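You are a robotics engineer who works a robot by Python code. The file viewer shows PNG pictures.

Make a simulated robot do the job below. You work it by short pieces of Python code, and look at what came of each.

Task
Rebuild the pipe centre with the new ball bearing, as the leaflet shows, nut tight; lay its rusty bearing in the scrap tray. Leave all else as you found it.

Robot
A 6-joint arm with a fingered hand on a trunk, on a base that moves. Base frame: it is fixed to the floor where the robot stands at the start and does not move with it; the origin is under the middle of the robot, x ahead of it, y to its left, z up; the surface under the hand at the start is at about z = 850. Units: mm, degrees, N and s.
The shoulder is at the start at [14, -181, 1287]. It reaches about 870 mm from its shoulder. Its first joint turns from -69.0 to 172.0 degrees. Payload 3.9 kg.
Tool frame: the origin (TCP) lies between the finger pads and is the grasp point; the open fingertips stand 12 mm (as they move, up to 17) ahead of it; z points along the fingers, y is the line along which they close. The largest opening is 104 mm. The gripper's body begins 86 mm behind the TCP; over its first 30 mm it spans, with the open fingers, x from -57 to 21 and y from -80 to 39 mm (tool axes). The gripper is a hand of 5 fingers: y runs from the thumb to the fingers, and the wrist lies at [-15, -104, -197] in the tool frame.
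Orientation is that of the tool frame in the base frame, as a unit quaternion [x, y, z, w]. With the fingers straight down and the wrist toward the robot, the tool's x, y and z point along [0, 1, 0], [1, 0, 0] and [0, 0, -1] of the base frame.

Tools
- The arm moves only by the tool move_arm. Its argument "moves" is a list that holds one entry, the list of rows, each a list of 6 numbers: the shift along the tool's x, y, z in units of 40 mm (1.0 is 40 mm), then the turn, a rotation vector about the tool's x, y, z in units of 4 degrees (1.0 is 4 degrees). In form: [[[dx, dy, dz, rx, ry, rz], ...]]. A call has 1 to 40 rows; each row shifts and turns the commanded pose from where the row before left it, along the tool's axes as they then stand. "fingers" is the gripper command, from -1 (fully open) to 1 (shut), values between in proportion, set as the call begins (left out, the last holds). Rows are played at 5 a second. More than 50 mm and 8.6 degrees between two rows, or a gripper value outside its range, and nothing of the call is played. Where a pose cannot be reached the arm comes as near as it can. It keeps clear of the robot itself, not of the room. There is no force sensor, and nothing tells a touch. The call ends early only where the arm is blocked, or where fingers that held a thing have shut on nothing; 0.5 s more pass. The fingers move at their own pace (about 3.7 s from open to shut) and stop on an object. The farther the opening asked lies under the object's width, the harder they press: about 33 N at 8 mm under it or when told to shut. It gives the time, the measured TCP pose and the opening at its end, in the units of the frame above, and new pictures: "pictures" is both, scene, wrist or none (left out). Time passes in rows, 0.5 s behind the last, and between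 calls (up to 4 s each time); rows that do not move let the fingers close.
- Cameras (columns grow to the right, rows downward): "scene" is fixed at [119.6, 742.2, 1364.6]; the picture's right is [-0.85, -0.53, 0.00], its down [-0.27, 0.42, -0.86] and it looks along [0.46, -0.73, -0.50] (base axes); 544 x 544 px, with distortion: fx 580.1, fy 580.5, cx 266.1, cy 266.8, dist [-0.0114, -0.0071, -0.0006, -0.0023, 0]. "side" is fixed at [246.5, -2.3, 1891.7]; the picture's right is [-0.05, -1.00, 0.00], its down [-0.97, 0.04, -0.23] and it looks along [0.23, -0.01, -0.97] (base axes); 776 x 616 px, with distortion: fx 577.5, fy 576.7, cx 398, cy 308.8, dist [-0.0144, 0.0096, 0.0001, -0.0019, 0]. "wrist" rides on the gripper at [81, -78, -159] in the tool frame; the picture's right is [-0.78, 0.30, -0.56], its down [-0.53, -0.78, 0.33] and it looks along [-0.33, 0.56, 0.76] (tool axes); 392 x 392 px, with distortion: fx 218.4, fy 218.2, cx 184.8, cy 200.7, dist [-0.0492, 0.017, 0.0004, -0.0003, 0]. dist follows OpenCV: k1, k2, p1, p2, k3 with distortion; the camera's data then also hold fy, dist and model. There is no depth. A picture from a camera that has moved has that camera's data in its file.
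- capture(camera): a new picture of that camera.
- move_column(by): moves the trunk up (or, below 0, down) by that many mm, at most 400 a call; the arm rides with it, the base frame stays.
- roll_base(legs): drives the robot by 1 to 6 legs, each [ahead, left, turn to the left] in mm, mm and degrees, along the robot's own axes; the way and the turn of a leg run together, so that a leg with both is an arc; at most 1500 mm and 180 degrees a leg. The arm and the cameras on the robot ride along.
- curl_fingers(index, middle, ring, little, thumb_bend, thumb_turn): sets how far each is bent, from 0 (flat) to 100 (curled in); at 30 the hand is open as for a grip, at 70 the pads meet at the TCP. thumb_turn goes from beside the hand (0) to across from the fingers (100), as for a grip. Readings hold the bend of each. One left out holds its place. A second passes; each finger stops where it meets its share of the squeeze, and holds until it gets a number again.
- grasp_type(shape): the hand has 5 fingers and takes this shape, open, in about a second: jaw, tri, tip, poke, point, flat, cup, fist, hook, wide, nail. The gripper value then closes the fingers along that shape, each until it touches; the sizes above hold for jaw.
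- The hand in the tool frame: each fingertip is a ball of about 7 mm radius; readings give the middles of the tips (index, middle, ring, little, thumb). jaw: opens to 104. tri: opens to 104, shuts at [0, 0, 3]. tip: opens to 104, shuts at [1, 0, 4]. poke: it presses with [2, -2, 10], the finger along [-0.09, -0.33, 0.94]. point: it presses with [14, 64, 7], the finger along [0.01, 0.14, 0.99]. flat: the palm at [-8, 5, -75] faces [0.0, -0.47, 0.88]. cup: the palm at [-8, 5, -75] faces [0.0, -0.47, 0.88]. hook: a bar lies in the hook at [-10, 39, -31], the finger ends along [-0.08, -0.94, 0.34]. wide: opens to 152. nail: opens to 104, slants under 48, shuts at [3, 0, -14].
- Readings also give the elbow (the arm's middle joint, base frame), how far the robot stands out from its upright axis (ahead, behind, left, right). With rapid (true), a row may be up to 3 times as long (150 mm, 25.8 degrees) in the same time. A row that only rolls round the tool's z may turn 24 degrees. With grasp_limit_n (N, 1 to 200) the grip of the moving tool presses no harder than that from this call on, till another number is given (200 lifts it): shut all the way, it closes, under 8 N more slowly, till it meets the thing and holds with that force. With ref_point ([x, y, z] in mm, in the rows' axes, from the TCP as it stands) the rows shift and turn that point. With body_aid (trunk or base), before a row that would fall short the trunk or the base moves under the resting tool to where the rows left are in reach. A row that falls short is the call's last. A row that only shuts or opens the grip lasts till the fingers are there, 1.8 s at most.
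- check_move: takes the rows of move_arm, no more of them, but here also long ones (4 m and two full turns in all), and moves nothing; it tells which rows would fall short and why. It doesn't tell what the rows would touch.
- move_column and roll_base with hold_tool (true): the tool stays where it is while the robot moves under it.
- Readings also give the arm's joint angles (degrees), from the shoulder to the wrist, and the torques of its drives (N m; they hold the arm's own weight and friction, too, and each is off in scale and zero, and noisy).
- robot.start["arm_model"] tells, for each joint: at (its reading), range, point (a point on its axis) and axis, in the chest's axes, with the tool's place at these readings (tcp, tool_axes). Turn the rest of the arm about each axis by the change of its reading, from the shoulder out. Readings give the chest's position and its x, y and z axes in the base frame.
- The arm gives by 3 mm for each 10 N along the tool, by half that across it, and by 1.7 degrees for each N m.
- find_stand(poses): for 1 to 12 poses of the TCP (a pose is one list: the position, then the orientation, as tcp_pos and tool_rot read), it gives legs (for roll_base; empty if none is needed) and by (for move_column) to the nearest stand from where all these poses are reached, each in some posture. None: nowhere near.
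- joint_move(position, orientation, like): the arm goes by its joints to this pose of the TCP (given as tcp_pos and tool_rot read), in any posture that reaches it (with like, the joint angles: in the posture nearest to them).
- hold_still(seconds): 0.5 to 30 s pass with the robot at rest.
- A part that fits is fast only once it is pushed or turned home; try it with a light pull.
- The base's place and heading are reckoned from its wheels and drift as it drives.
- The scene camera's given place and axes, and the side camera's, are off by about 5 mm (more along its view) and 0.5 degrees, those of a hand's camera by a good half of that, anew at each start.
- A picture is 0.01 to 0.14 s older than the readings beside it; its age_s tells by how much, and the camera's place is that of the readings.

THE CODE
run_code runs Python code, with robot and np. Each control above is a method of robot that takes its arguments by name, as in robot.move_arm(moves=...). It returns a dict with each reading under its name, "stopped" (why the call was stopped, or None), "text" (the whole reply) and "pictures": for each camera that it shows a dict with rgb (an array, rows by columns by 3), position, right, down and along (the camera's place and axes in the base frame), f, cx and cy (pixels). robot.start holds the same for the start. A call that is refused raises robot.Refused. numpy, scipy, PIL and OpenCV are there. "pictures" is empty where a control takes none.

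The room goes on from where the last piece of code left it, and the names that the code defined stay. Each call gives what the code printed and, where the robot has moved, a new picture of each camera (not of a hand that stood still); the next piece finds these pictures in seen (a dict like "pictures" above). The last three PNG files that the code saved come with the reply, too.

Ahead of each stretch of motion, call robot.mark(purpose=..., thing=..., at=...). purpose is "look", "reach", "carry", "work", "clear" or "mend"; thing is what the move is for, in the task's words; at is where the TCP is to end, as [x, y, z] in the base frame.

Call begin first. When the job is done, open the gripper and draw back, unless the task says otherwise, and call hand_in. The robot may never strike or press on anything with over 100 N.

Request:
begin()

```text
The code runs in /workdir/runs/start0.
clock: 0.0
tcp_pos: [495.0, -524.6, 938.8]
tool_rot: [0.707, 0.707, 0.0, -0.001]
grip_width: 103.5
shape: jaw
bend: [30.0, 30.0, 30.0, 30.0, 30.0, 97.0]
fingertips: [[6.1, 57.3, 3.1], [-11.1, 59.2, 4.4], [-27.3, 58.8, 0.1], [-42.9, 57.2, -18.7], [0.0, -58.6, 2.1]]
joint angles: [15.0, 51.2, 0.0, 87.2, 52.0, -65.5, -2.4]
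joint torques: [11.31, 12.17, -1.44, 4.6, -0.84, 0.8, -0.1]
elbow: [96.4, -439.2, 1092.8]
trunk travel left (down, up): [-390.0, 67.0]
robot x, y, heading: [-0.2, 2.1, 0.1]
stands out: [571.0, 284.0, 284.0, 587.0]
chest position: [-25.5, -4.7, 1286.2]
chest axes: [[0.9999, 0.0001, -0.0138], [0.0, 1.0, 0.004], [0.0138, -0.004, 0.9999]]
at 0 s; pictures: scene, wrist, side
```

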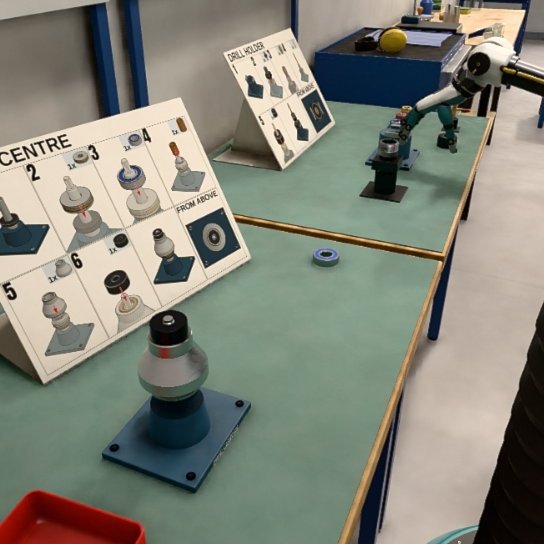

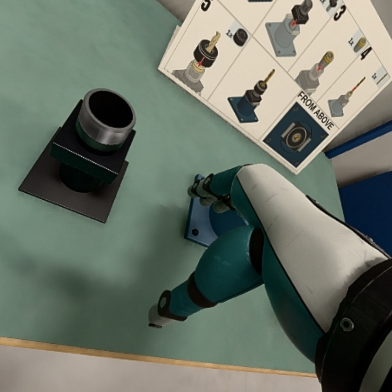

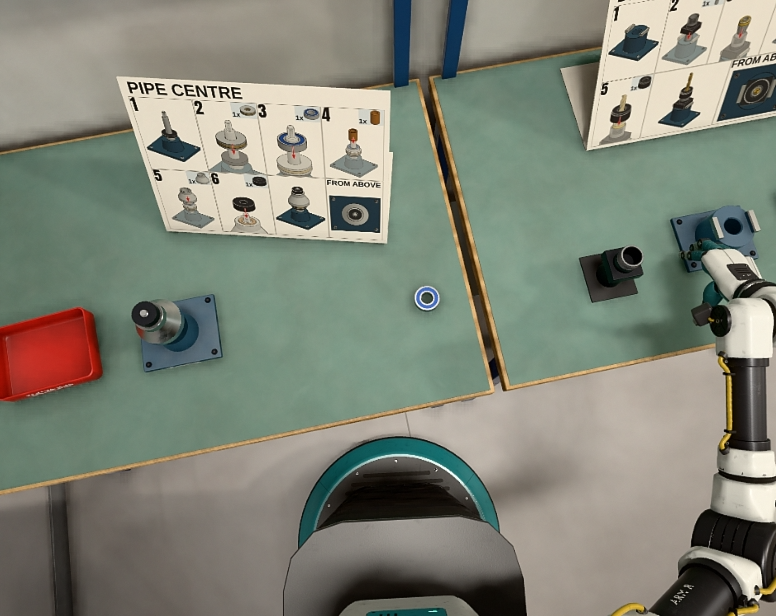

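```python
from PIL import Image
import cv2
print(robot.start.keys())
print(robot.start['arm_model'])
P=robot.start['pictures']
for k,v in P.items():
    print(k,{a:(b if a!='rgb' else b.shape) for a,b in v.items()})
def crop(img,box,s,name):
    im=Image.fromarray(img).crop(box); im=im.resize((int(im.width*s),int(im.height*s)),Image.LANCZOS); im.save(name)
crop(P['side']['rgb'],(110,70,400,250),5,'a.png')
crop(P['scene']['rgb'],(0,90,260,390),4,'b.png')
crop(P['scene']['rgb'],(90,290,270,500),5,'c.png')
```

```text
dict_keys(['stopped', 'text', 'clock', 'tcp_pos', 'tool_rot', 'grip_width', 'shape', 'bend', 'fingertips', 'joint angles', 'joint torques', 'elbow', 'trunk travel left (down, up)', 'robot x, y, heading', 'stands out', 'chest position', 'chest axes', 'pictures', 'arm_model'])
{'at': [15.0, 51.15, 0.0, 87.21, 51.96, -65.5, -2.39], 'range': [[-66.0, 170.0], [-23.0, 147.0], [0.0, 0.0], [2.0, 144.0], [-164.0, 164.0], [-115.0, 115.0], [-172.0, 172.0]], 'point': [[39.2, -106.4, 1.5], [39.2, -176.1, 1.8], [55.3, -253.7, -58.1], [121.9, -434.6, -189.9], [219.6, -461.5, -186.0], [418.0, -530.9, -139.8], [451.7, -531.2, -183.3]], 'axis': [[-0.0001, -1.0, 0.004], [-0.9658, -0.001, -0.2595], [0.0, 0.0, 0.0], [-0.2021, -0.6242, 0.7547], [0.9725, -0.0371, 0.2298], [-0.0336, -0.9993, -0.0191], [0.613, -0.0055, -0.7901]], 'slides': [False, False, False, False, False, False, False], 'tcp': [525.2, -517.2, -335.7], 'tool_axes': [[0.0006, 1.0, -0.0066], [0.9999, -0.0005, 0.014], [0.014, -0.0066, -0.9999]]}
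scene {'position': array([ 119.6,  742.2, 1364.6]), 'right': array([-0.8455, -0.534 ,  0.    ]), 'down': array([-0.2681,  0.4246, -0.8648]), 'along': array([ 0.4618, -0.7312, -0.5022]), 'f': 580.1, 'cx': 266.1, 'cy': 266.8, 'fy': 580.5, 'dist': array([-0.0114, -0.0071, -0.0006, -0.0023,  0.    ]), 'model': 'radial', 'age_s': 0.044, 'rgb': (544, 544, 3)}
wrist {'position': array([ 418.3, -443.9, 1096. ]), 'right': array([ 0.2964, -0.7764,  0.5561]), 'down': array([-0.7763, -0.535 , -0.3332]), 'along': array([ 0.5562, -0.333 , -0.7613]), 'f': 218.4, 'cx': 184.8, 'cy': 200.7, 'fy': 218.2, 'dist': array([-0.0492,  0.017 ,  0.0004, -0.0003,  0.    ]), 'model': 'radial', 'age_s': 0.049, 'rgb': (392, 392, 3)}
side {'position': array([ 246.5,   -2.3, 1891.7]), 'right': array([-0.046 , -0.9989,  0.    ]), 'down': array([-0.9712,  0.0447, -0.2342]), 'along': array([ 0.2339, -0.0108, -0.9722]), 'f': 577.5, 'cx': 398.0, 'cy': 308.8, 'fy': 576.7, 'dist': array([-0.0144,  0.0096,  0.0001, -0.0019,  0.    ]), 'model': 'radial', 'age_s': 0.055, 'rgb': (616, 776, 3)}
at 0 s; pictures: a.png, b.png, c.png
```

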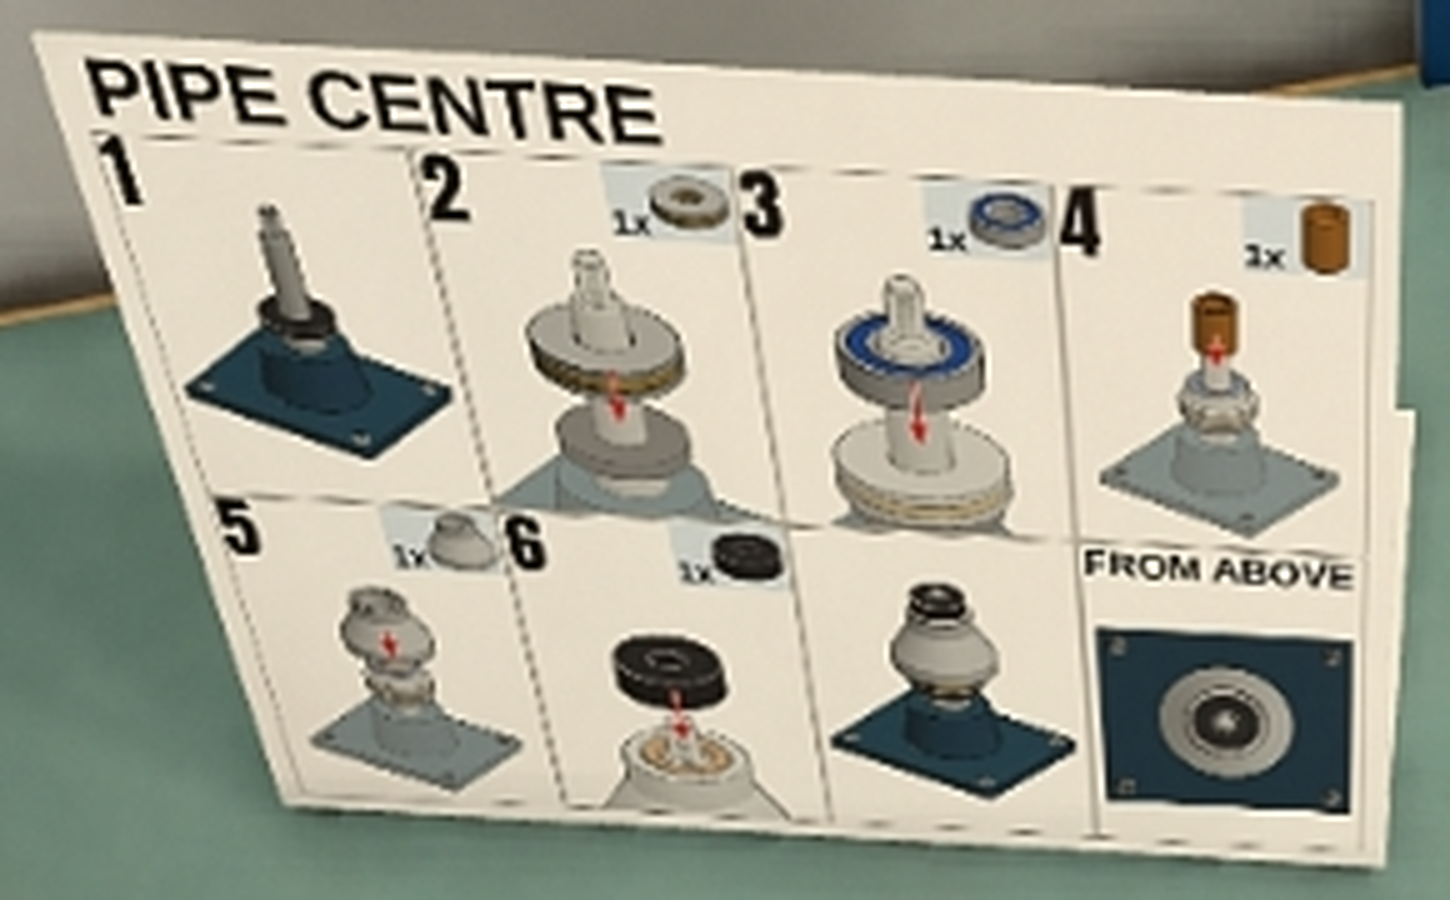

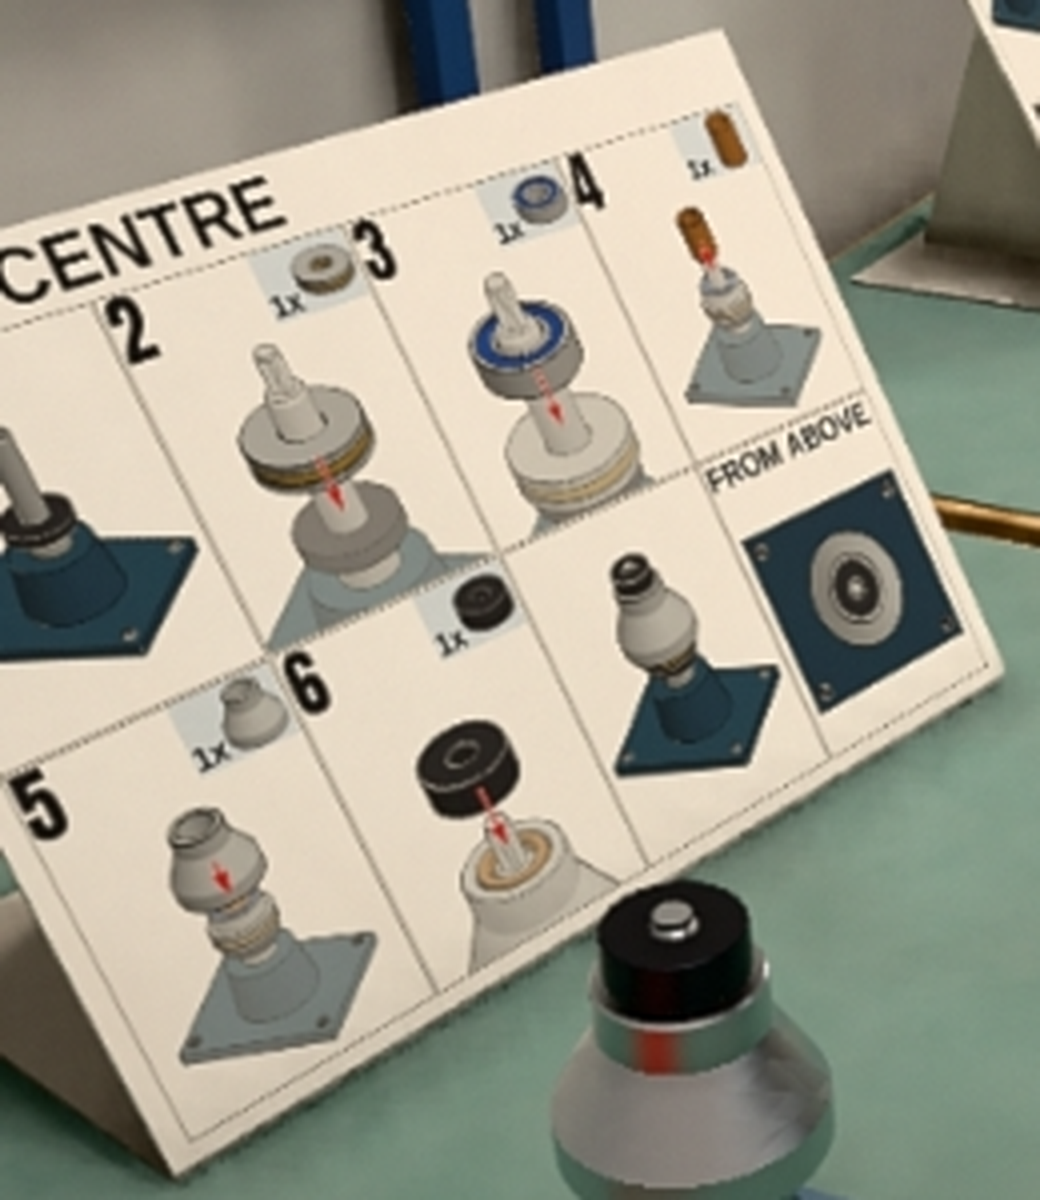

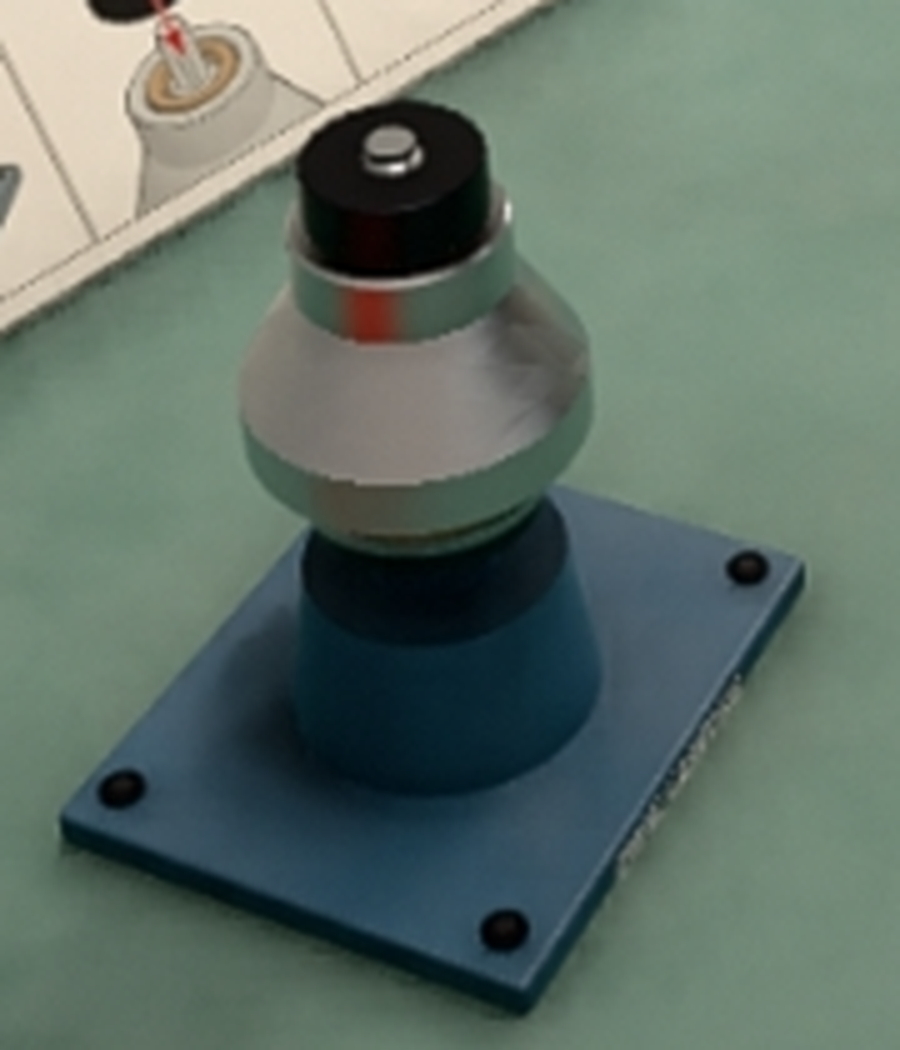

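```python
from scipy.spatial.transform import Rotation as Rot
from scipy.optimize import least_squares
def Kof(c): return np.array([[c['f'],0,c['cx']],[0,c.get('fy',c['f']),c['cy']],[0,0,1.]])
def Rof(c):
    R=np.array([c['right'],c['down'],c['along']],float)
    U,_,Vt=np.linalg.svd(R); return U@Vt
def ray(c,u,v):
    p=cv2.undistortPoints(np.array([[[u,v]]],float),Kof(c),np.array(c['dist'],float))[0,0]
    d=Rof(c).T@np.array([p[0],p[1],1]); return d/np.linalg.norm(d)
def proj(c,X):
    X=np.atleast_2d(np.array(X,float)); Y=(X-c['position'])@Rof(c).T
    p,_=cv2.projectPoints(Y,np.zeros(3),np.zeros(3),Kof(c),np.array(c['dist'],float)); return p[:,0,:]
def onz(c,u,v,z):
    d=ray(c,u,v); o=np.array(c['position']); return o+d*(z-o[2])/d[2]
def tri(obs):
    A=np.zeros((3,3));b=np.zeros(3)
    for c,u,v in obs:
        d=ray(c,u,v);M=np.eye(3)-np.outer(d,d);A+=M;b+=M@c['position']
    X=np.linalg.solve(A,b)
    return X,[np.round(proj(c,X)[0]-[u,v],2) for c,u,v in obs]
def avg(cam,n=6):
    ims=[]
    for i in range(n):
        r=robot.capture(camera=cam); c=r['pictures'][cam]; ims.append(c['rgb'].astype(float))
    c=dict(c); c['rgb']=np.clip(np.mean(ims,0)+.5,0,255).astype(np.uint8); return c
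np.set_printoptions(suppress=True,precision=2,linewidth=150)
S0=avg('scene');T0=avg('side')
r=robot.capture(camera='side'); print(r['text'])
def gcrop(img,box,s,name,step=10,gain=1.0,pts=None,gam=1.0):
    from PIL import ImageDraw
    a=np.clip(255*((img.astype(float)/255)**gam)*gain,0,255).astype(np.uint8)
    im=Image.fromarray(a).crop(box); im=im.resize((int(im.width*s),int(im.height*s)),Image.BICUBIC)
    d=ImageDraw.Draw(im)
    if step:
        for u in range((box[0]//step+1)*step,box[2],step):
            x=(u-box[0]+.5)*s; d.line([x,0,x,8],fill=(255,255,0)); d.text((x+2,8),str(u),fill=(255,255,0))
        for v in range((box[1]//step+1)*step,box[3],step):
            y=(v-box[1]+.5)*s; d.line([0,y,8,y],fill=(255,255,0)); d.text((10,y-5),str(v),fill=(255,255,0))
    if pts is not None:
        cols=[(255,0,255),(0,255,255),(255,255,0),(0,255,0),(255,128,0)]
        for i,pp in enumerate(pts):
            for p in np.atleast_2d(pp):
                x=(p[0]-box[0]+.5)*s;y=(p[1]-box[1]+.5)*s; d.ellipse([x-1,y-1,x+1,y+1],fill=cols[i%5])
    im.save(name); return im
gcrop(S0['rgb'],(95,300,260,500),6,'a.png',gam=.7)
gcrop(T0['rgb'],(120,285,235,380),9,'b.png',gam=.7)
gcrop(T0['rgb'],(0,290,120,410),7,'c.png',gam=.8)
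```

```text
taken
at 0 s; pictures: a.png, b.png, c.png
```

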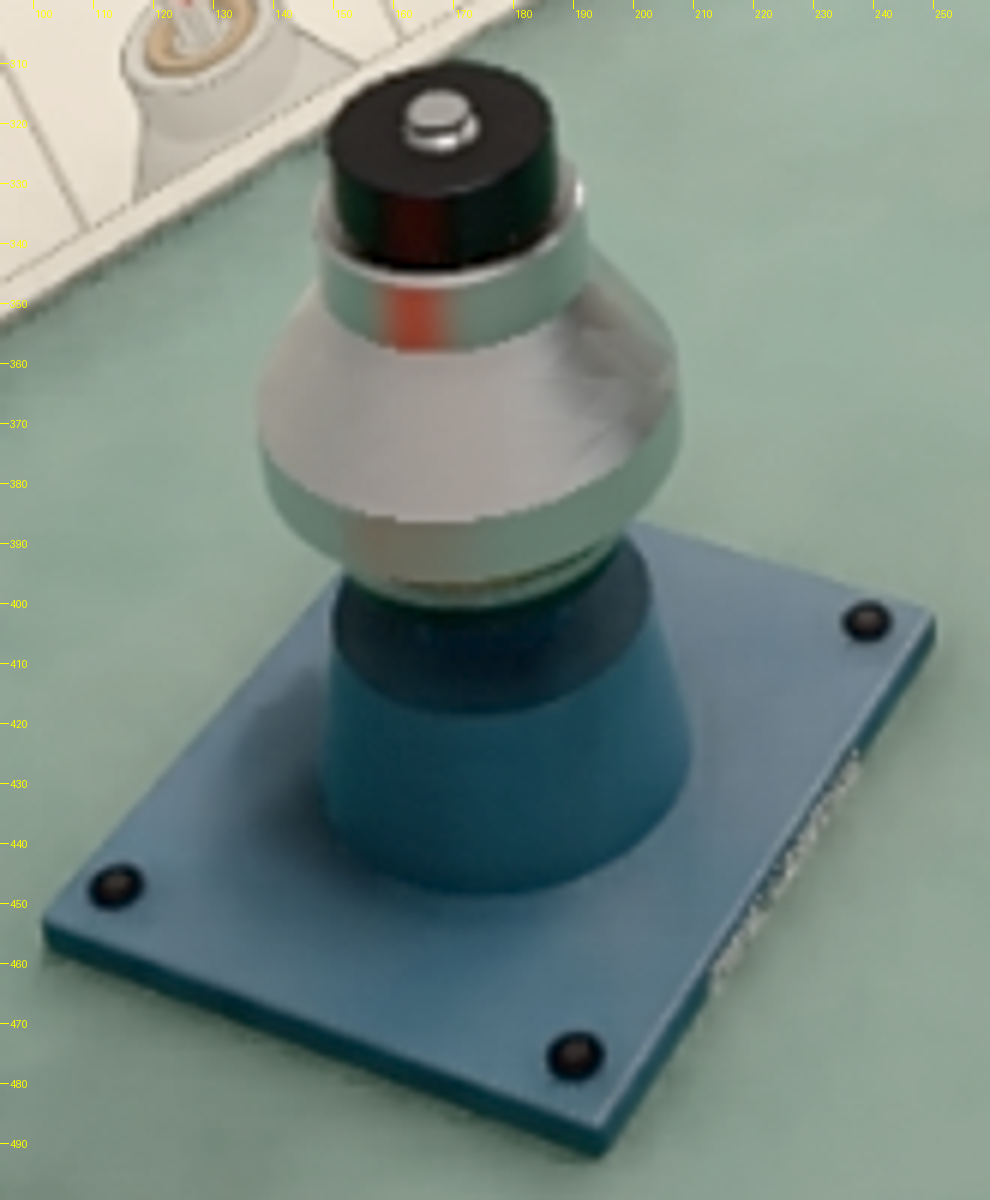

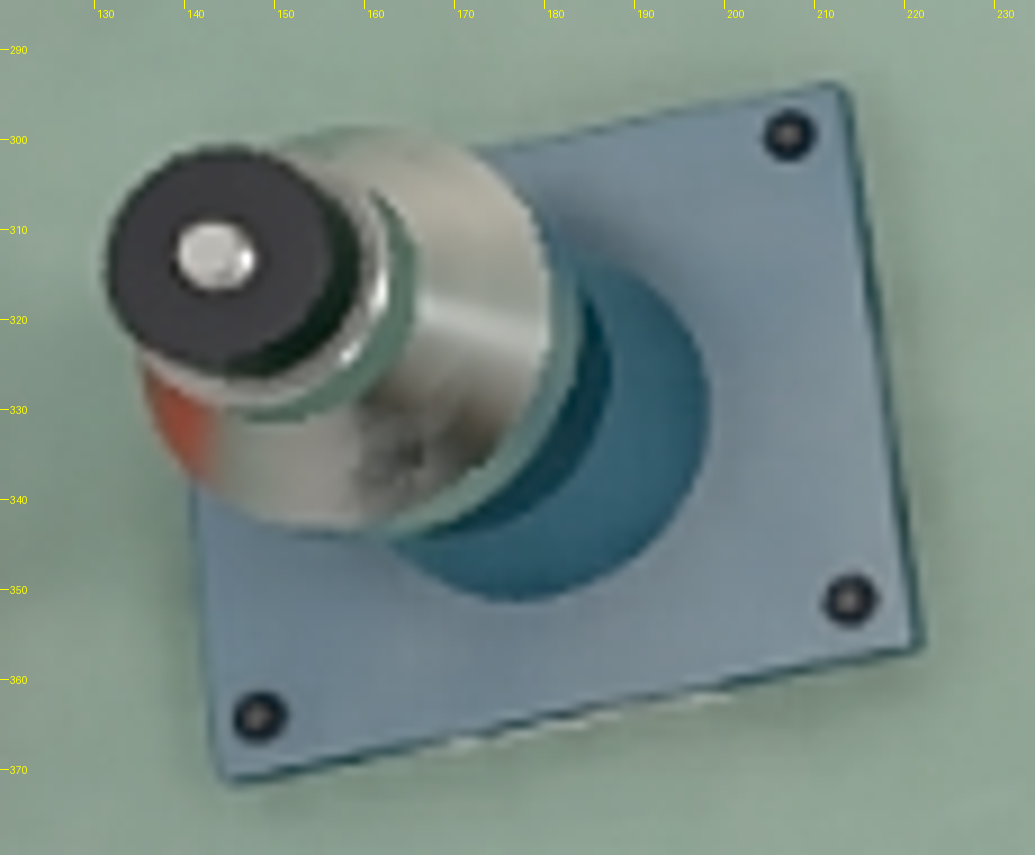

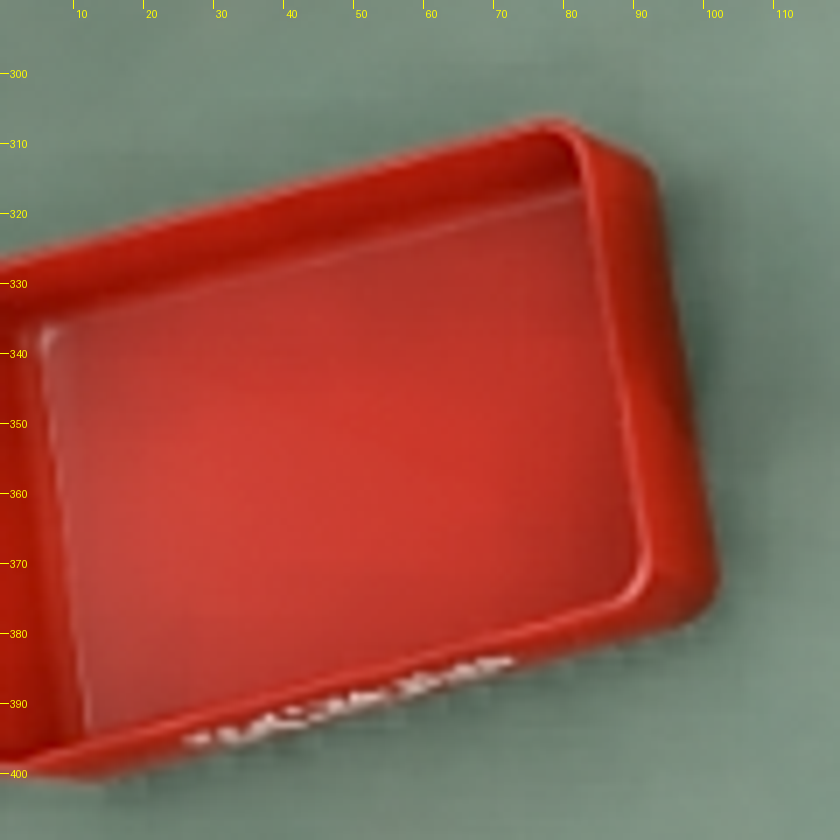

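```python
def px(box,s,x,y): return (box[0]+x/s-.5, box[1]+y/s-.5)
sb=(95,300);tb=(120,285)
pairs={'top':((438,108),(210,254)),'scrFR':((867,620),(849,600)),'scrFL':((575,1054),(259,716)),'cornFL':((598,1127),(220,777)),'cornFR':((933,614),(917,644))}
for k,(a,b) in pairs.items():
    print(k,*tri([(S0,*px(sb,6,*a)),(T0,*px(tb,9,*b))]))
gcrop(S0['rgb'],(300,235,352,280),16,'a.png',step=5)
gcrop(T0['rgb'],(405,276,450,321),16,'b.png',step=5)
gcrop(T0['rgb'],(0,0,776,616),2,'c.png',step=50)
```

```text
top [ 467.32  382.72 1020.43] [array([-0.75, -0.3 ]), array([0.29, 0.46])]
scrFR [427.91 317.77 871.21] [array([-1.14, -0.41]), array([0.33, 0.75])]
scrFL [410.   433.57 870.93] [array([-1.36, -0.49]), array([0.37, 0.77])]
cornFL [398.61 441.84 868.05] [array([-1.41, -0.51]), array([0.37, 0.79])]
cornFR [419.62 305.54 867.03] [array([-0.76, -0.27]), array([0.21, 0.5 ])]
at 0 s; pictures: a.png, b.png, c.png
```

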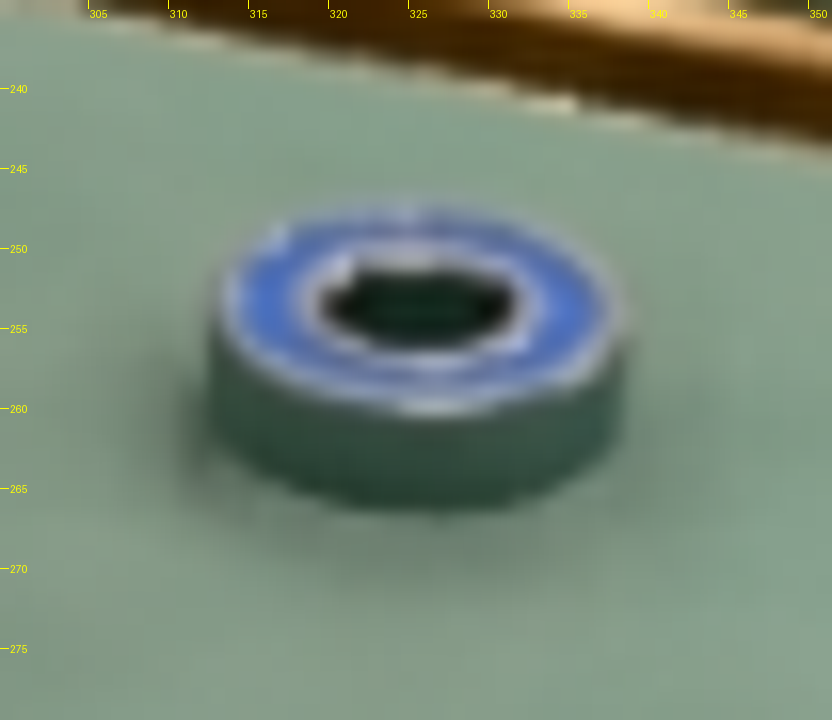

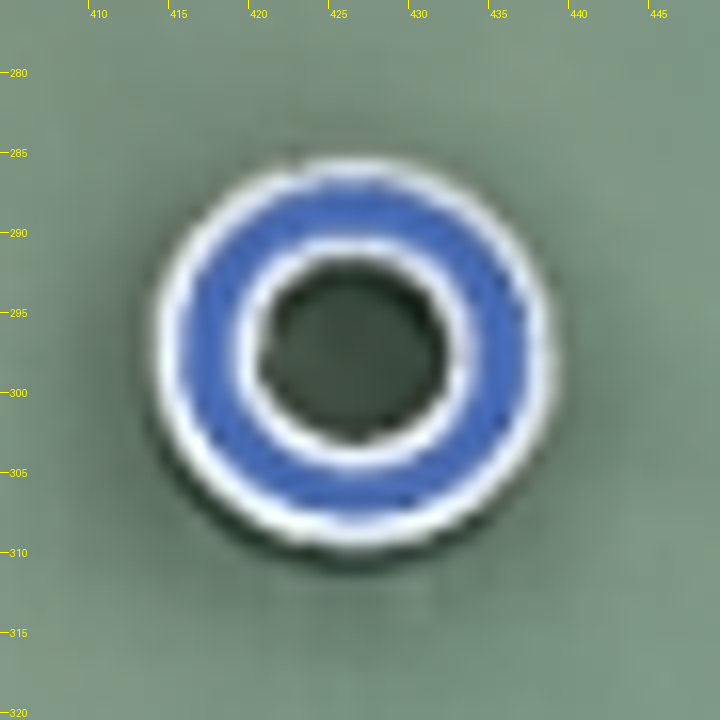

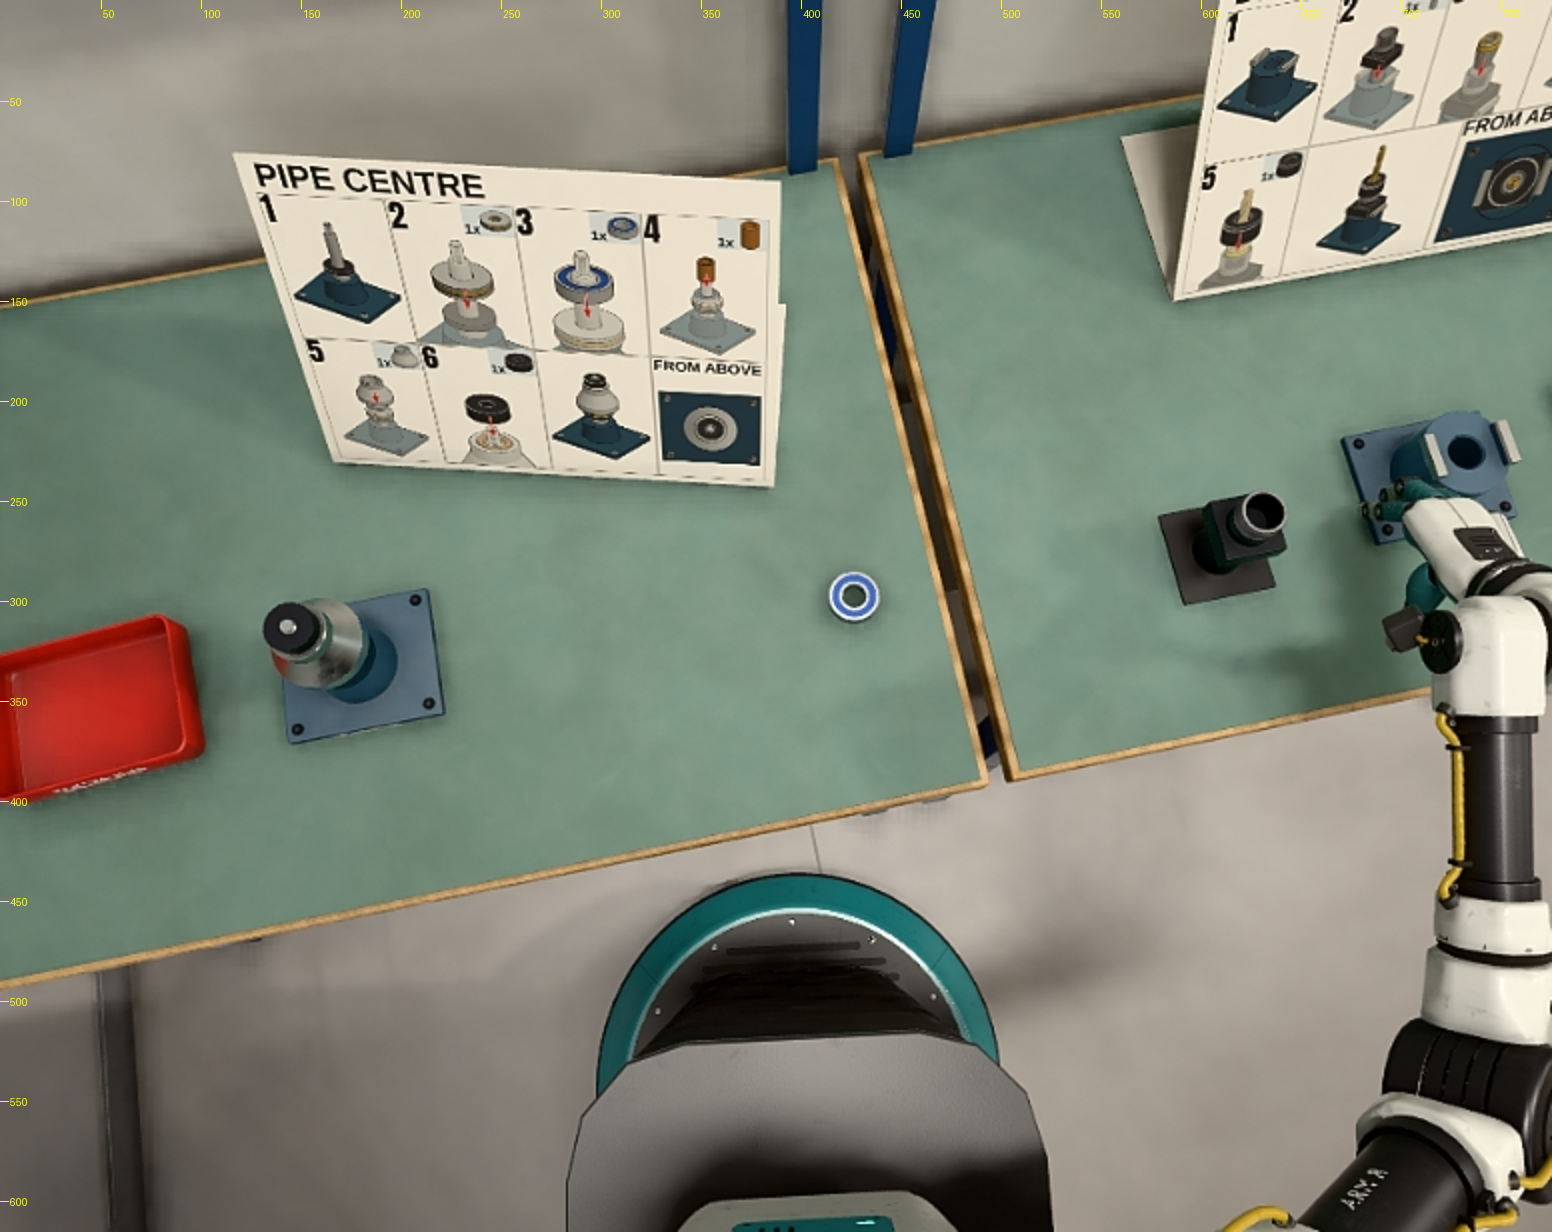

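```python
B,e=tri([(S0,*px((300,235),16,418,308)),(T0,*px((405,276),16,354,352))]);print('bearing top',B,e)
for a in [(150,352),(558,352),(354,157),(354,548),(257,352),(451,352)]:
    print(onz(T0,*px((405,276),16,*a),B[2])-B)
def circ(c,r,z,n=60):
    t=np.linspace(0,2*np.pi,n,endpoint=False); return np.c_[c[0]+r*np.cos(t),c[1]+r*np.sin(t),np.full(n,z)]
for nm,uv in dict(edgeL=(0,492),edgeR=(493,392),leafL=(166,231),leafR=(387,243),trayA=(102,373),trayB=(93,313),trayC=(12,400),trayD=(6,336),far=(0,152)).items():
    print(nm,onz(T0,*uv,858))
print('leaf top R',tri([(S0,181,97.5),(T0,390,91)]))
print('leaf bot R',tri([(S0,250.5,259),(T0,387,242.5)]))
print('leaf bot L',tri([(S0,43.5,383),(T0,166.5,230.5)]))
print('table corner',tri([(S0,442,261),(T0,493.5,391)]))
C=np.array([467.3,382.7])+[-0.6,-0.4]
rings=[(5,1020.4),(19,1016.5),(19,1002),(22.5,1001),(22.5,988),(38,960),(38,946),(31,905),(38,866)]
gcrop(S0['rgb'],(125,300,225,460),8,'a.png',gam=.7,pts=[proj(S0,circ(C,r,z)) for r,z in rings])
gcrop(S0['rgb'],(300,235,352,280),16,'b.png',step=5,pts=[proj(S0,circ(B,22.5,B[2])),proj(S0,circ(B,22.5,B[2]-13))])
```

```text
bearing top [508.79 -67.13 873.57] [array([-0.82, -0.26]), array([0.29, 0.77])]
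[ 2.54 23.66  0.  ]
[  0.41 -22.78   0.  ]
[24.54 -0.89  0.  ]
[-21.48   1.77   0.  ]
[ 1.98 11.48  0.  ]
[  0.97 -10.6    0.  ]
edgeL [203.48 681.53 858.  ]
edgeR [ 334.93 -175.91  858.  ]
leafL [668.   420.21 858.  ]
leafR [624.37   1.11 858.  ]
trayA [401.07 521.99 858.  ]
trayB [513.08 546.71 858.  ]
trayC [360.01 678.25 858.  ]
trayD [477.06 701.95 858.  ]
far [850.08 755.72 858.  ]
leaf top R (array([ 769.28,  -15.48, 1121.46]), [array([-1.02, -0.56]), array([0.64, 1.16])])
leaf bot R (array([622.59,   0.44, 861.1 ]), [array([-0.88, -0.33]), array([0.36, 0.81])])
leaf bot L (array([664.71, 415.56, 864.07]), [array([-1.44, -0.56]), array([0.63, 0.86])])
table corner (array([ 334.25, -177.21,  859.05]), [array([-1.35, -0.29]), array([0.36, 1.29])])
at 0 s; pictures: a.png, b.png
```

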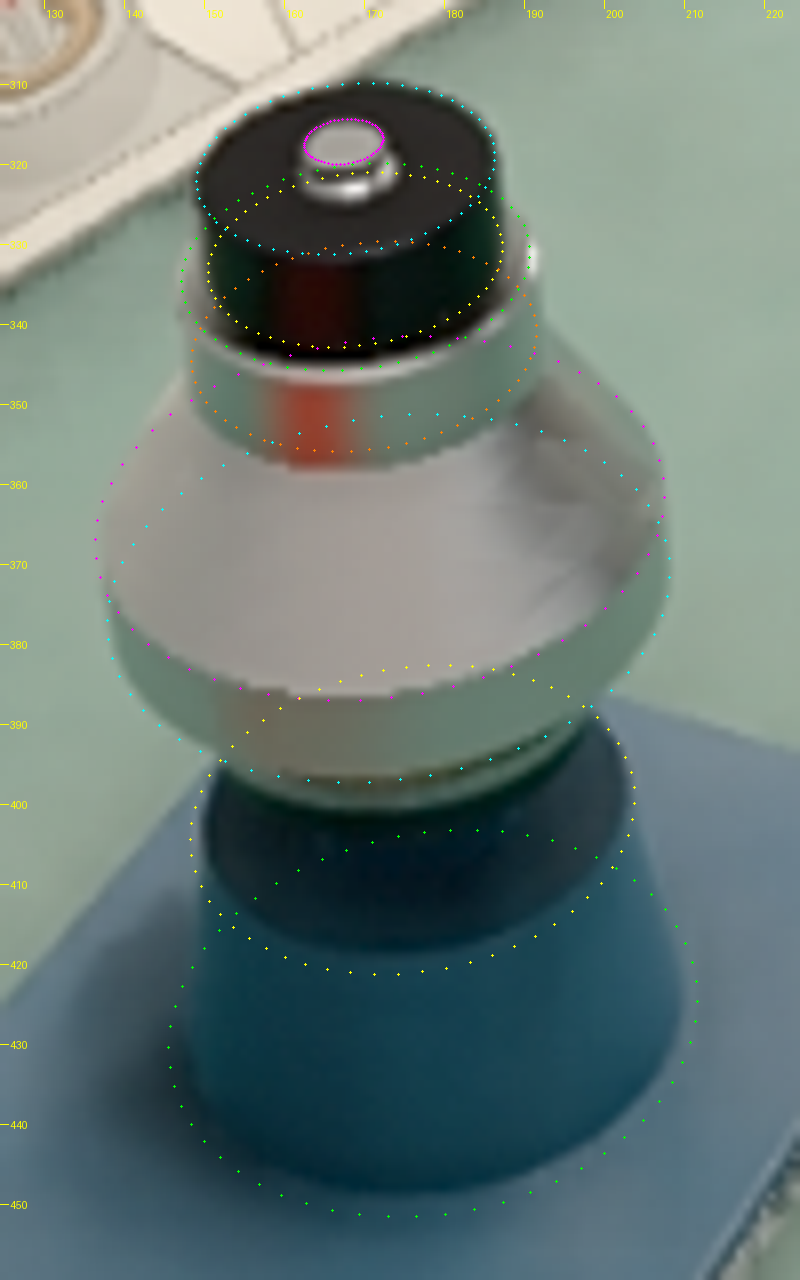

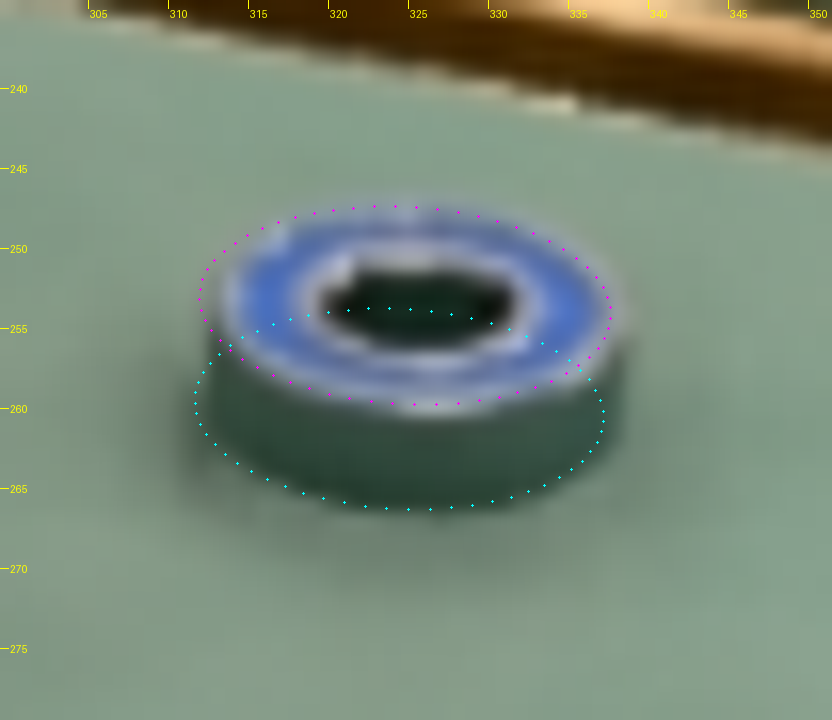

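```python
AM=robot.start['arm_model']
q0=np.array(AM['at']);PT=np.array(AM['point']);AX=np.array(AM['axis']);RG=np.array(AM['range'])
act=[0,1,3,4,5,6]
def rodr(a,t):
    a=a/np.linalg.norm(a);K=np.array([[0,-a[2],a[1]],[a[2],0,-a[0]],[-a[1],a[0],0]]);return np.eye(3)+np.sin(t)*K+(1-np.cos(t))*K@K
def fk(q,full=False):
    R=np.eye(3);t=np.zeros(3);pts=[];axs=[]
    for i in act:
        pts.append(R@PT[i]+t);axs.append(R@AX[i])
        Ri=rodr(AX[i],np.radians(q[i]-q0[i])); t=R@(PT[i]-Ri@PT[i])+t; R=R@Ri
    p=R@np.array(AM['tcp'])+t;Rt=R@np.array(AM['tool_axes']).T
    return (p,Rt,np.array(pts),np.array(axs)) if full else (p,Rt)
def ik(p,R,q,it=60):
    q=np.array(q,float)
    for k in range(it):
        pp,RR,pts,axs=fk(q,True)
        e=np.r_[(p-pp)/300,Rot.from_matrix(R@RR.T).as_rotvec()]
        if np.linalg.norm(e)<5e-4: return q,True
        J=np.r_[np.cross(axs,pp-pts).T/300,axs.T]
        dq=J.T@np.linalg.solve(J@J.T+1e-4*np.eye(6),e); m=np.abs(dq).max()
        if m>.3:dq*=.3/m
        q[act]+=np.degrees(dq); q=np.clip(q,RG[:,0],RG[:,1])
    return q,False
Rdown=np.array([[0,1,0],[1,0,0],[0,0,-1.]]).T
def Rz(d): return Rot.from_euler('z',d,degrees=True).as_matrix()
def Ry(yaw): return Rz(yaw)@Rdown
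cp0=np.array(robot.start['chest position']);cR0=np.array(robot.start['chest axes']).T
print(cR0@fk(q0)[0]+cp0)
def chest(st): # x,y,heading,dz
    return Rz(st[2])@cp0+[st[0],st[1],st[3]],Rz(st[2])@cR0
def ikw(p,R,q,st):
    cp,cR=chest(st); return ik(cR.T@(np.array(p)-cp),cR.T@R,q)
def yawrange(p,st,y0=30,verbose=False):
    q,ok=ikw(p,Ry(y0),q0,st)
    if not ok: return None
    out=[];rows=[]
    for sg in(-1,1):
        qq=q.copy();y=y0
        while abs(y-y0)<300:
            qn,ok=ikw(p,Ry(y+5*sg),qq,st)
            if not ok or np.abs(qn-qq).max()>20:break
            qq=qn;y+=5*sg;rows.append((y,qq))
        out.append(y)
    if verbose:
        cp,cR=chest(st)
        for y,qq in sorted(rows+[(y0,q)],key=lambda a:a[0]):
            if y%15==0:print(y,np.round(qq),np.round(cR@fk(qq,True)[2][2]+cp))
    return out
for s in [0,200,300,400,500]:
  for h in [8.7,30]:
    for dz in [0,60]:
        st=(-.152*s,.988*s,h,dz)
        print(s,h,dz,'nut',yawrange([467,383,1018],st,45),'tray',yawrange([435,600,890],st,60),'brg',yawrange([509,-67,878],st,0))
```

```text
[ 495.01 -520.5   941.22]
0 8.7 0 nut None tray None brg [-10, 110]
0 8.7 60 nut None tray None brg [-45, 165]
0 30 0 nut None tray None brg [-75, 130]
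0 30 60 nut None tray None brg [-95, 140]
200 8.7 0 nut None tray None brg [-115, 115]
200 8.7 60 nut None tray None brg [-145, 115]
200 30 0 nut None tray None brg None
200 30 60 nut [45, 115] tray None brg [-105, 145]
300 8.7 0 nut None tray None brg [-145, 90]
300 8.7 60 nut None tray None brg [-125, 75]
300 30 0 nut [0, 95] tray None brg None
300 30 60 nut [-10, 110] tray None brg None
400 8.7 0 nut [25, 70] tray None brg [-120, 50]
400 8.7 60 nut [25, 95] tray None brg [-105, 40]
400 30 0 nut [-50, 115] tray [45, 170] brg None
400 30 60 nut [-65, 120] tray [35, 150] brg [-135, 5]
500 8.7 0 nut [-80, 80] tray None brg [-90, 10]
500 8.7 60 nut [-90, 95] tray None brg None
500 30 0 nut None tray [-15, 125] brg None
500 30 60 nut [-55, 125] tray [-130, 155] brg [-100, 10]
at 0 s; pictures: none, as the robot has not moved
```

```python
rng=np.random.default_rng(0)
seeds=[q0,np.array([50,10,0,60,20,-60,0.]),np.array([40,40,0,90,50,-80,0.]),np.array([70,0,0,30,0,-60,0.]),np.array([20,20,0,100,0,-80,0.])]
def ikm(p,R,st):
    for sd in seeds:
        q,ok=ikw(p,R,sd,st)
        if ok and q[5]<0: return q,True
    return q,False
def yawrange(p,st,verbose=False):
    for y0 in [st[2]+d for d in (0,30,-30,60,-60)]:
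        q,ok=ikm(p,Ry(y0),st)
        if ok:break
    if not ok: return None
    out=[];rows=[]
    for sg in(-1,1):
        qq=q.copy();y=y0
        while abs(y-y0)<300:
            qn,ok=ikw(p,Ry(y+5*sg),qq,st)
            if not ok or np.abs(qn-qq).max()>20:break
            qq=qn;y+=5*sg;rows.append((y,qq))
        out.append(round(y))
    if verbose:
        cp,cR=chest(st)
        for y,qq in sorted(rows+[(y0,q)],key=lambda a:a[0])[::3]:
            print(round(y),np.round(qq),np.round(cR@fk(qq,True)[2][2]+cp))
    return out
for s in [450,520,600,700]:
  for h in [9,20,30]:
    for dz in [50]:
        st=(-.152*s,.988*s,h,dz)
        print(s,h,dz,'nut',yawrange([467,383,1018],st),'hi',yawrange([467,383,1100],st),'tray',yawrange([435,600,890],st),'brg',yawrange([509,-67,878],st),'park',yawrange([480,200,878],st))
```

```text
450 9 50 nut [-6, 89] hi [-1, 59] tray None brg [-96, 19] park [-141, 114]
450 20 50 nut [-75, 105] hi [-60, 90] tray [50, 145] brg [-110, 30] park [-120, 140]
450 30 50 nut [-55, 120] hi [0, 115] tray [10, 170] brg [5, 35] park [-100, 140]
520 9 50 nut [-91, 94] hi [-76, 74] tray [59, 134] brg [-66, -16] park [-131, 94]
520 20 50 nut [-70, 105] hi [-45, 100] tray [20, 160] brg [-85, -5] park [-155, 110]
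520 30 50 nut [-50, 20] hi [-10, 5] tray [-100, 140] brg [-95, 0] park [-115, 45]
600 9 50 nut [-91, 94] hi [-71, 79] tray [19, 139] brg None park [-116, 64]
600 20 50 nut [-70, 110] hi [-30, 100] tray [-115, 135] brg None park [-135, 75]
600 30 50 nut [85, 125] hi None tray [-95, 135] brg None park [25, 85]
700 9 50 nut [-101, 94] hi [-76, 79] tray [-131, 139] brg None park [-96, 24]
700 20 50 nut [40, 105] hi [55, 95] tray [-110, 130] brg None park [-110, 35]
700 30 50 nut [90, 120] hi None tray [-90, 135] brg None park [10, 40]
at 0 s; pictures: none, as the robot has not moved
```

```python
def quat(R): return Rot.from_matrix(R).as_quat().tolist()
for st in [(-79,514,15,0),(-79,514,15,50)]:
    print(st)
    print('nut',yawrange([467,383,1018],st,True));print('hi',yawrange([467,383,1100],st,True))
    print('tray',yawrange([440,590,890],st,True));print('brg',yawrange([509,-67,878],st,True))
poses=[[467,383,1018]+quat(Ry(y)) for y in(-60,0,45,90)]+[[467,383,1100]+quat(Ry(30)),[440,590,890]+quat(Ry(70)),[509,-67,878]+quat(Ry(-40))]
print(robot.find_stand(poses=poses))
```

```text
(-79, 514, 15, 0)
-70 [  36.  -10.    0.   89.  -51. -114.   65.] [ 170.  452. 1036.]
-55 [  32.  -10.    0.   96.  -47. -108.   51.] [ 156.  448. 1024.]
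-40 [  29.   -8.    0.  103.  -39. -105.   38.] [ 146.  437. 1014.]
-25 [  27.   -5.    0.  109.  -29. -103.   26.] [ 141.  418. 1005.]
-10 [  26.   -1.    0.  113.  -16. -103.   17.] [141. 390. 999.]
5 [  24.    6.    0.  116.   -0. -103.    9.] [143. 352. 997.]
20 [  23.   13.    0.  118.   16. -103.    3.] [ 148.  308. 1001.]
35 [  24.   21.    0.  117.   33. -101.   -4.] [ 154.  268. 1013.]
50 [  25.   26.    0.  114.   47. -100.  -15.] [ 163.  242. 1028.]
65 [  28.   28.    0.  109.   57. -102.  -27.] [ 177.  234. 1042.]
80 [  33.   28.    0.  102.   65. -107.  -41.] [ 195.  239. 1054.]
nut [-70, 90]
25 [  35.   17.    0.  120.   25. -115.    4.] [ 201.  302. 1041.]
40 [  35.   24.    0.  118.   43. -111.   -2.] [ 203.  261. 1053.]
55 [  36.   29.    0.  114.   56. -109.  -12.] [ 208.  238. 1068.]
70 [  39.   30.    0.  108.   66. -112.  -24.] [ 219.  234. 1082.]
hi [25, 80]
40 [ 19. -22.   0.  96.  -6. -81. -25.] [  71.  494. 1005.]
55 [ 22. -17.   0.  95.   6. -87. -37.] [  94.  473. 1003.]
70 [ 25. -13.   0.  92.  17. -93. -48.] [ 118.  457. 1006.]
85 [ 30. -10.   0.  86.  25. -99. -59.] [ 143.  447. 1016.]
100 [  34.   -9.    0.   79.   30. -104.  -71.] [ 168.  444. 1031.]
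115 [  40.   -8.    0.   70.   33. -110.  -83.] [ 191.  449. 1051.]
130 [  46.   -9.    0.   59.   32. -114.  -97.] [ 211.  458. 1076.]
tray [40, 135]
-90 [ 47.  38.   0.  24. -12. -68.  81.] [ 236.  200. 1128.]
-75 [ 34.  42.   0.  42.  -0. -68.  69.] [ 192.  172. 1095.]
-60 [ 25.  46.   0.  52.  10. -63.  57.] [ 161.  147. 1088.]
-45 [ 19.  50.   0.  57.  22. -57.  43.] [ 140.  125. 1093.]
-30 [ 17.  53.   0.  57.  36. -51.  25.] [ 130.  109. 1103.]
-15 [ 18.  55.   0.  54.  51. -49.   1.] [ 133.  102. 1116.]
0 [ 27.  56.   0.  43.  65. -53. -29.] [ 158.  108. 1133.]
brg [-90, 5]
(-79, 514, 15, 50)
-80 [  34.   -9.    0.   82.  -49. -113.   79.] [ 162.  447. 1079.]
-65 [  30.  -10.    0.   89.  -48. -106.   65.] [ 144.  444. 1065.]
-50 [  26.   -9.    0.   96.  -43. -101.   51.] [ 128.  437. 1054.]
-35 [ 23.  -7.   0. 102. -35. -97.  38.] [ 117.  423. 1045.]
-20 [ 21.  -4.   0. 108. -24. -95.  26.] [ 112.  402. 1037.]
-5 [ 19.   1.   0. 112. -11. -95.  16.] [ 112.  371. 1033.]
10 [ 18.   8.   0. 114.   4. -95.   7.] [ 115.  333. 1033.]
25 [ 18.  15.   0. 115.  20. -94.  -1.] [ 122.  294. 1040.]
40 [ 19.  21.   0. 113.  35. -93. -11.] [ 132.  261. 1052.]
55 [ 21.  25.   0. 109.  47. -94. -23.] [ 146.  243. 1066.]
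70 [ 25.  26.   0. 104.  57. -98. -37.] [ 164.  239. 1079.]
85 [  30.   26.    0.   97.   63. -105.  -51.] [ 184.  249. 1091.]
100 [  35.   24.    0.   89.   64. -114.  -65.] [ 205.  266. 1103.]
nut [-80, 100]
-60 [  37.  -10.    0.   95.  -50. -113.   52.] [ 176.  454. 1091.]
-45 [  34.   -9.    0.  102.  -43. -110.   39.] [ 166.  446. 1080.]
-30 [  32.   -7.    0.  108.  -34. -108.   28.] [ 161.  431. 1071.]
-15 [  30.   -3.    0.  113.  -21. -108.   18.] [ 160.  406. 1064.]
0 [  29.    3.    0.  117.   -6. -109.   11.] [ 163.  371. 1060.]
15 [  28.   11.    0.  119.   12. -108.    6.] [ 166.  327. 1061.]
30 [  27.   19.    0.  119.   29. -106.    0.] [ 170.  282. 1071.]
45 [  28.   25.    0.  116.   44. -104.   -8.] [ 177.  248. 1085.]
60 [  31.   29.    0.  112.   56. -104.  -20.] [ 187.  233. 1100.]
75 [  34.   29.    0.  106.   65. -108.  -33.] [ 201.  235. 1113.]
hi [-60, 85]
30 [ 16. -23.   0.  89. -13. -69. -15.] [  52.  493. 1049.]
45 [ 18. -18.   0.  90.  -0. -74. -30.] [  71.  474. 1045.]
60 [ 21. -14.   0.  88.  11. -81. -42.] [  94.  457. 1046.]
75 [ 25. -11.   0.  84.  21. -87. -55.] [ 119.  445. 1052.]
90 [ 30.  -9.   0.  77.  27. -93. -67.] [ 146.  439. 1065.]
105 [ 35.  -8.   0.  69.  31. -99. -80.] [ 172.  441. 1083.]
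120 [  42.   -8.    0.   58.   31. -103.  -93.] [ 198.  448. 1108.]
135 [  49.   -9.    0.   43.   29. -106. -108.] [ 223.  460. 1141.]
tray [30, 145]
-75 [ 41.  38.   0.  23.  -7. -54.  71.] [ 219.  196. 1157.]
-60 [ 30.  41.   0.  38.   5. -53.  56.] [ 180.  171. 1134.]
-45 [ 24.  44.   0.  44.  18. -48.  40.] [ 159.  151. 1132.]
-30 [ 23.  47.   0.  45.  33. -44.  19.] [ 151.  137. 1140.]
-15 [ 27.  50.   0.  39.  50. -43. -10.] [ 162.  131. 1156.]
brg [-75, -10]
{'stopped': None, 'text': 'legs: [[-75.0, 525.0, 0.0], [0.0, 0.0, 15.0]]\nby: 0.0', 'legs': [[-75.0, 525.0, 0.0], [0.0, 0.0, 15.0]], 'by': 0.0, 'pictures': {}}
at 0 s; pictures: scene, wrist, side
```

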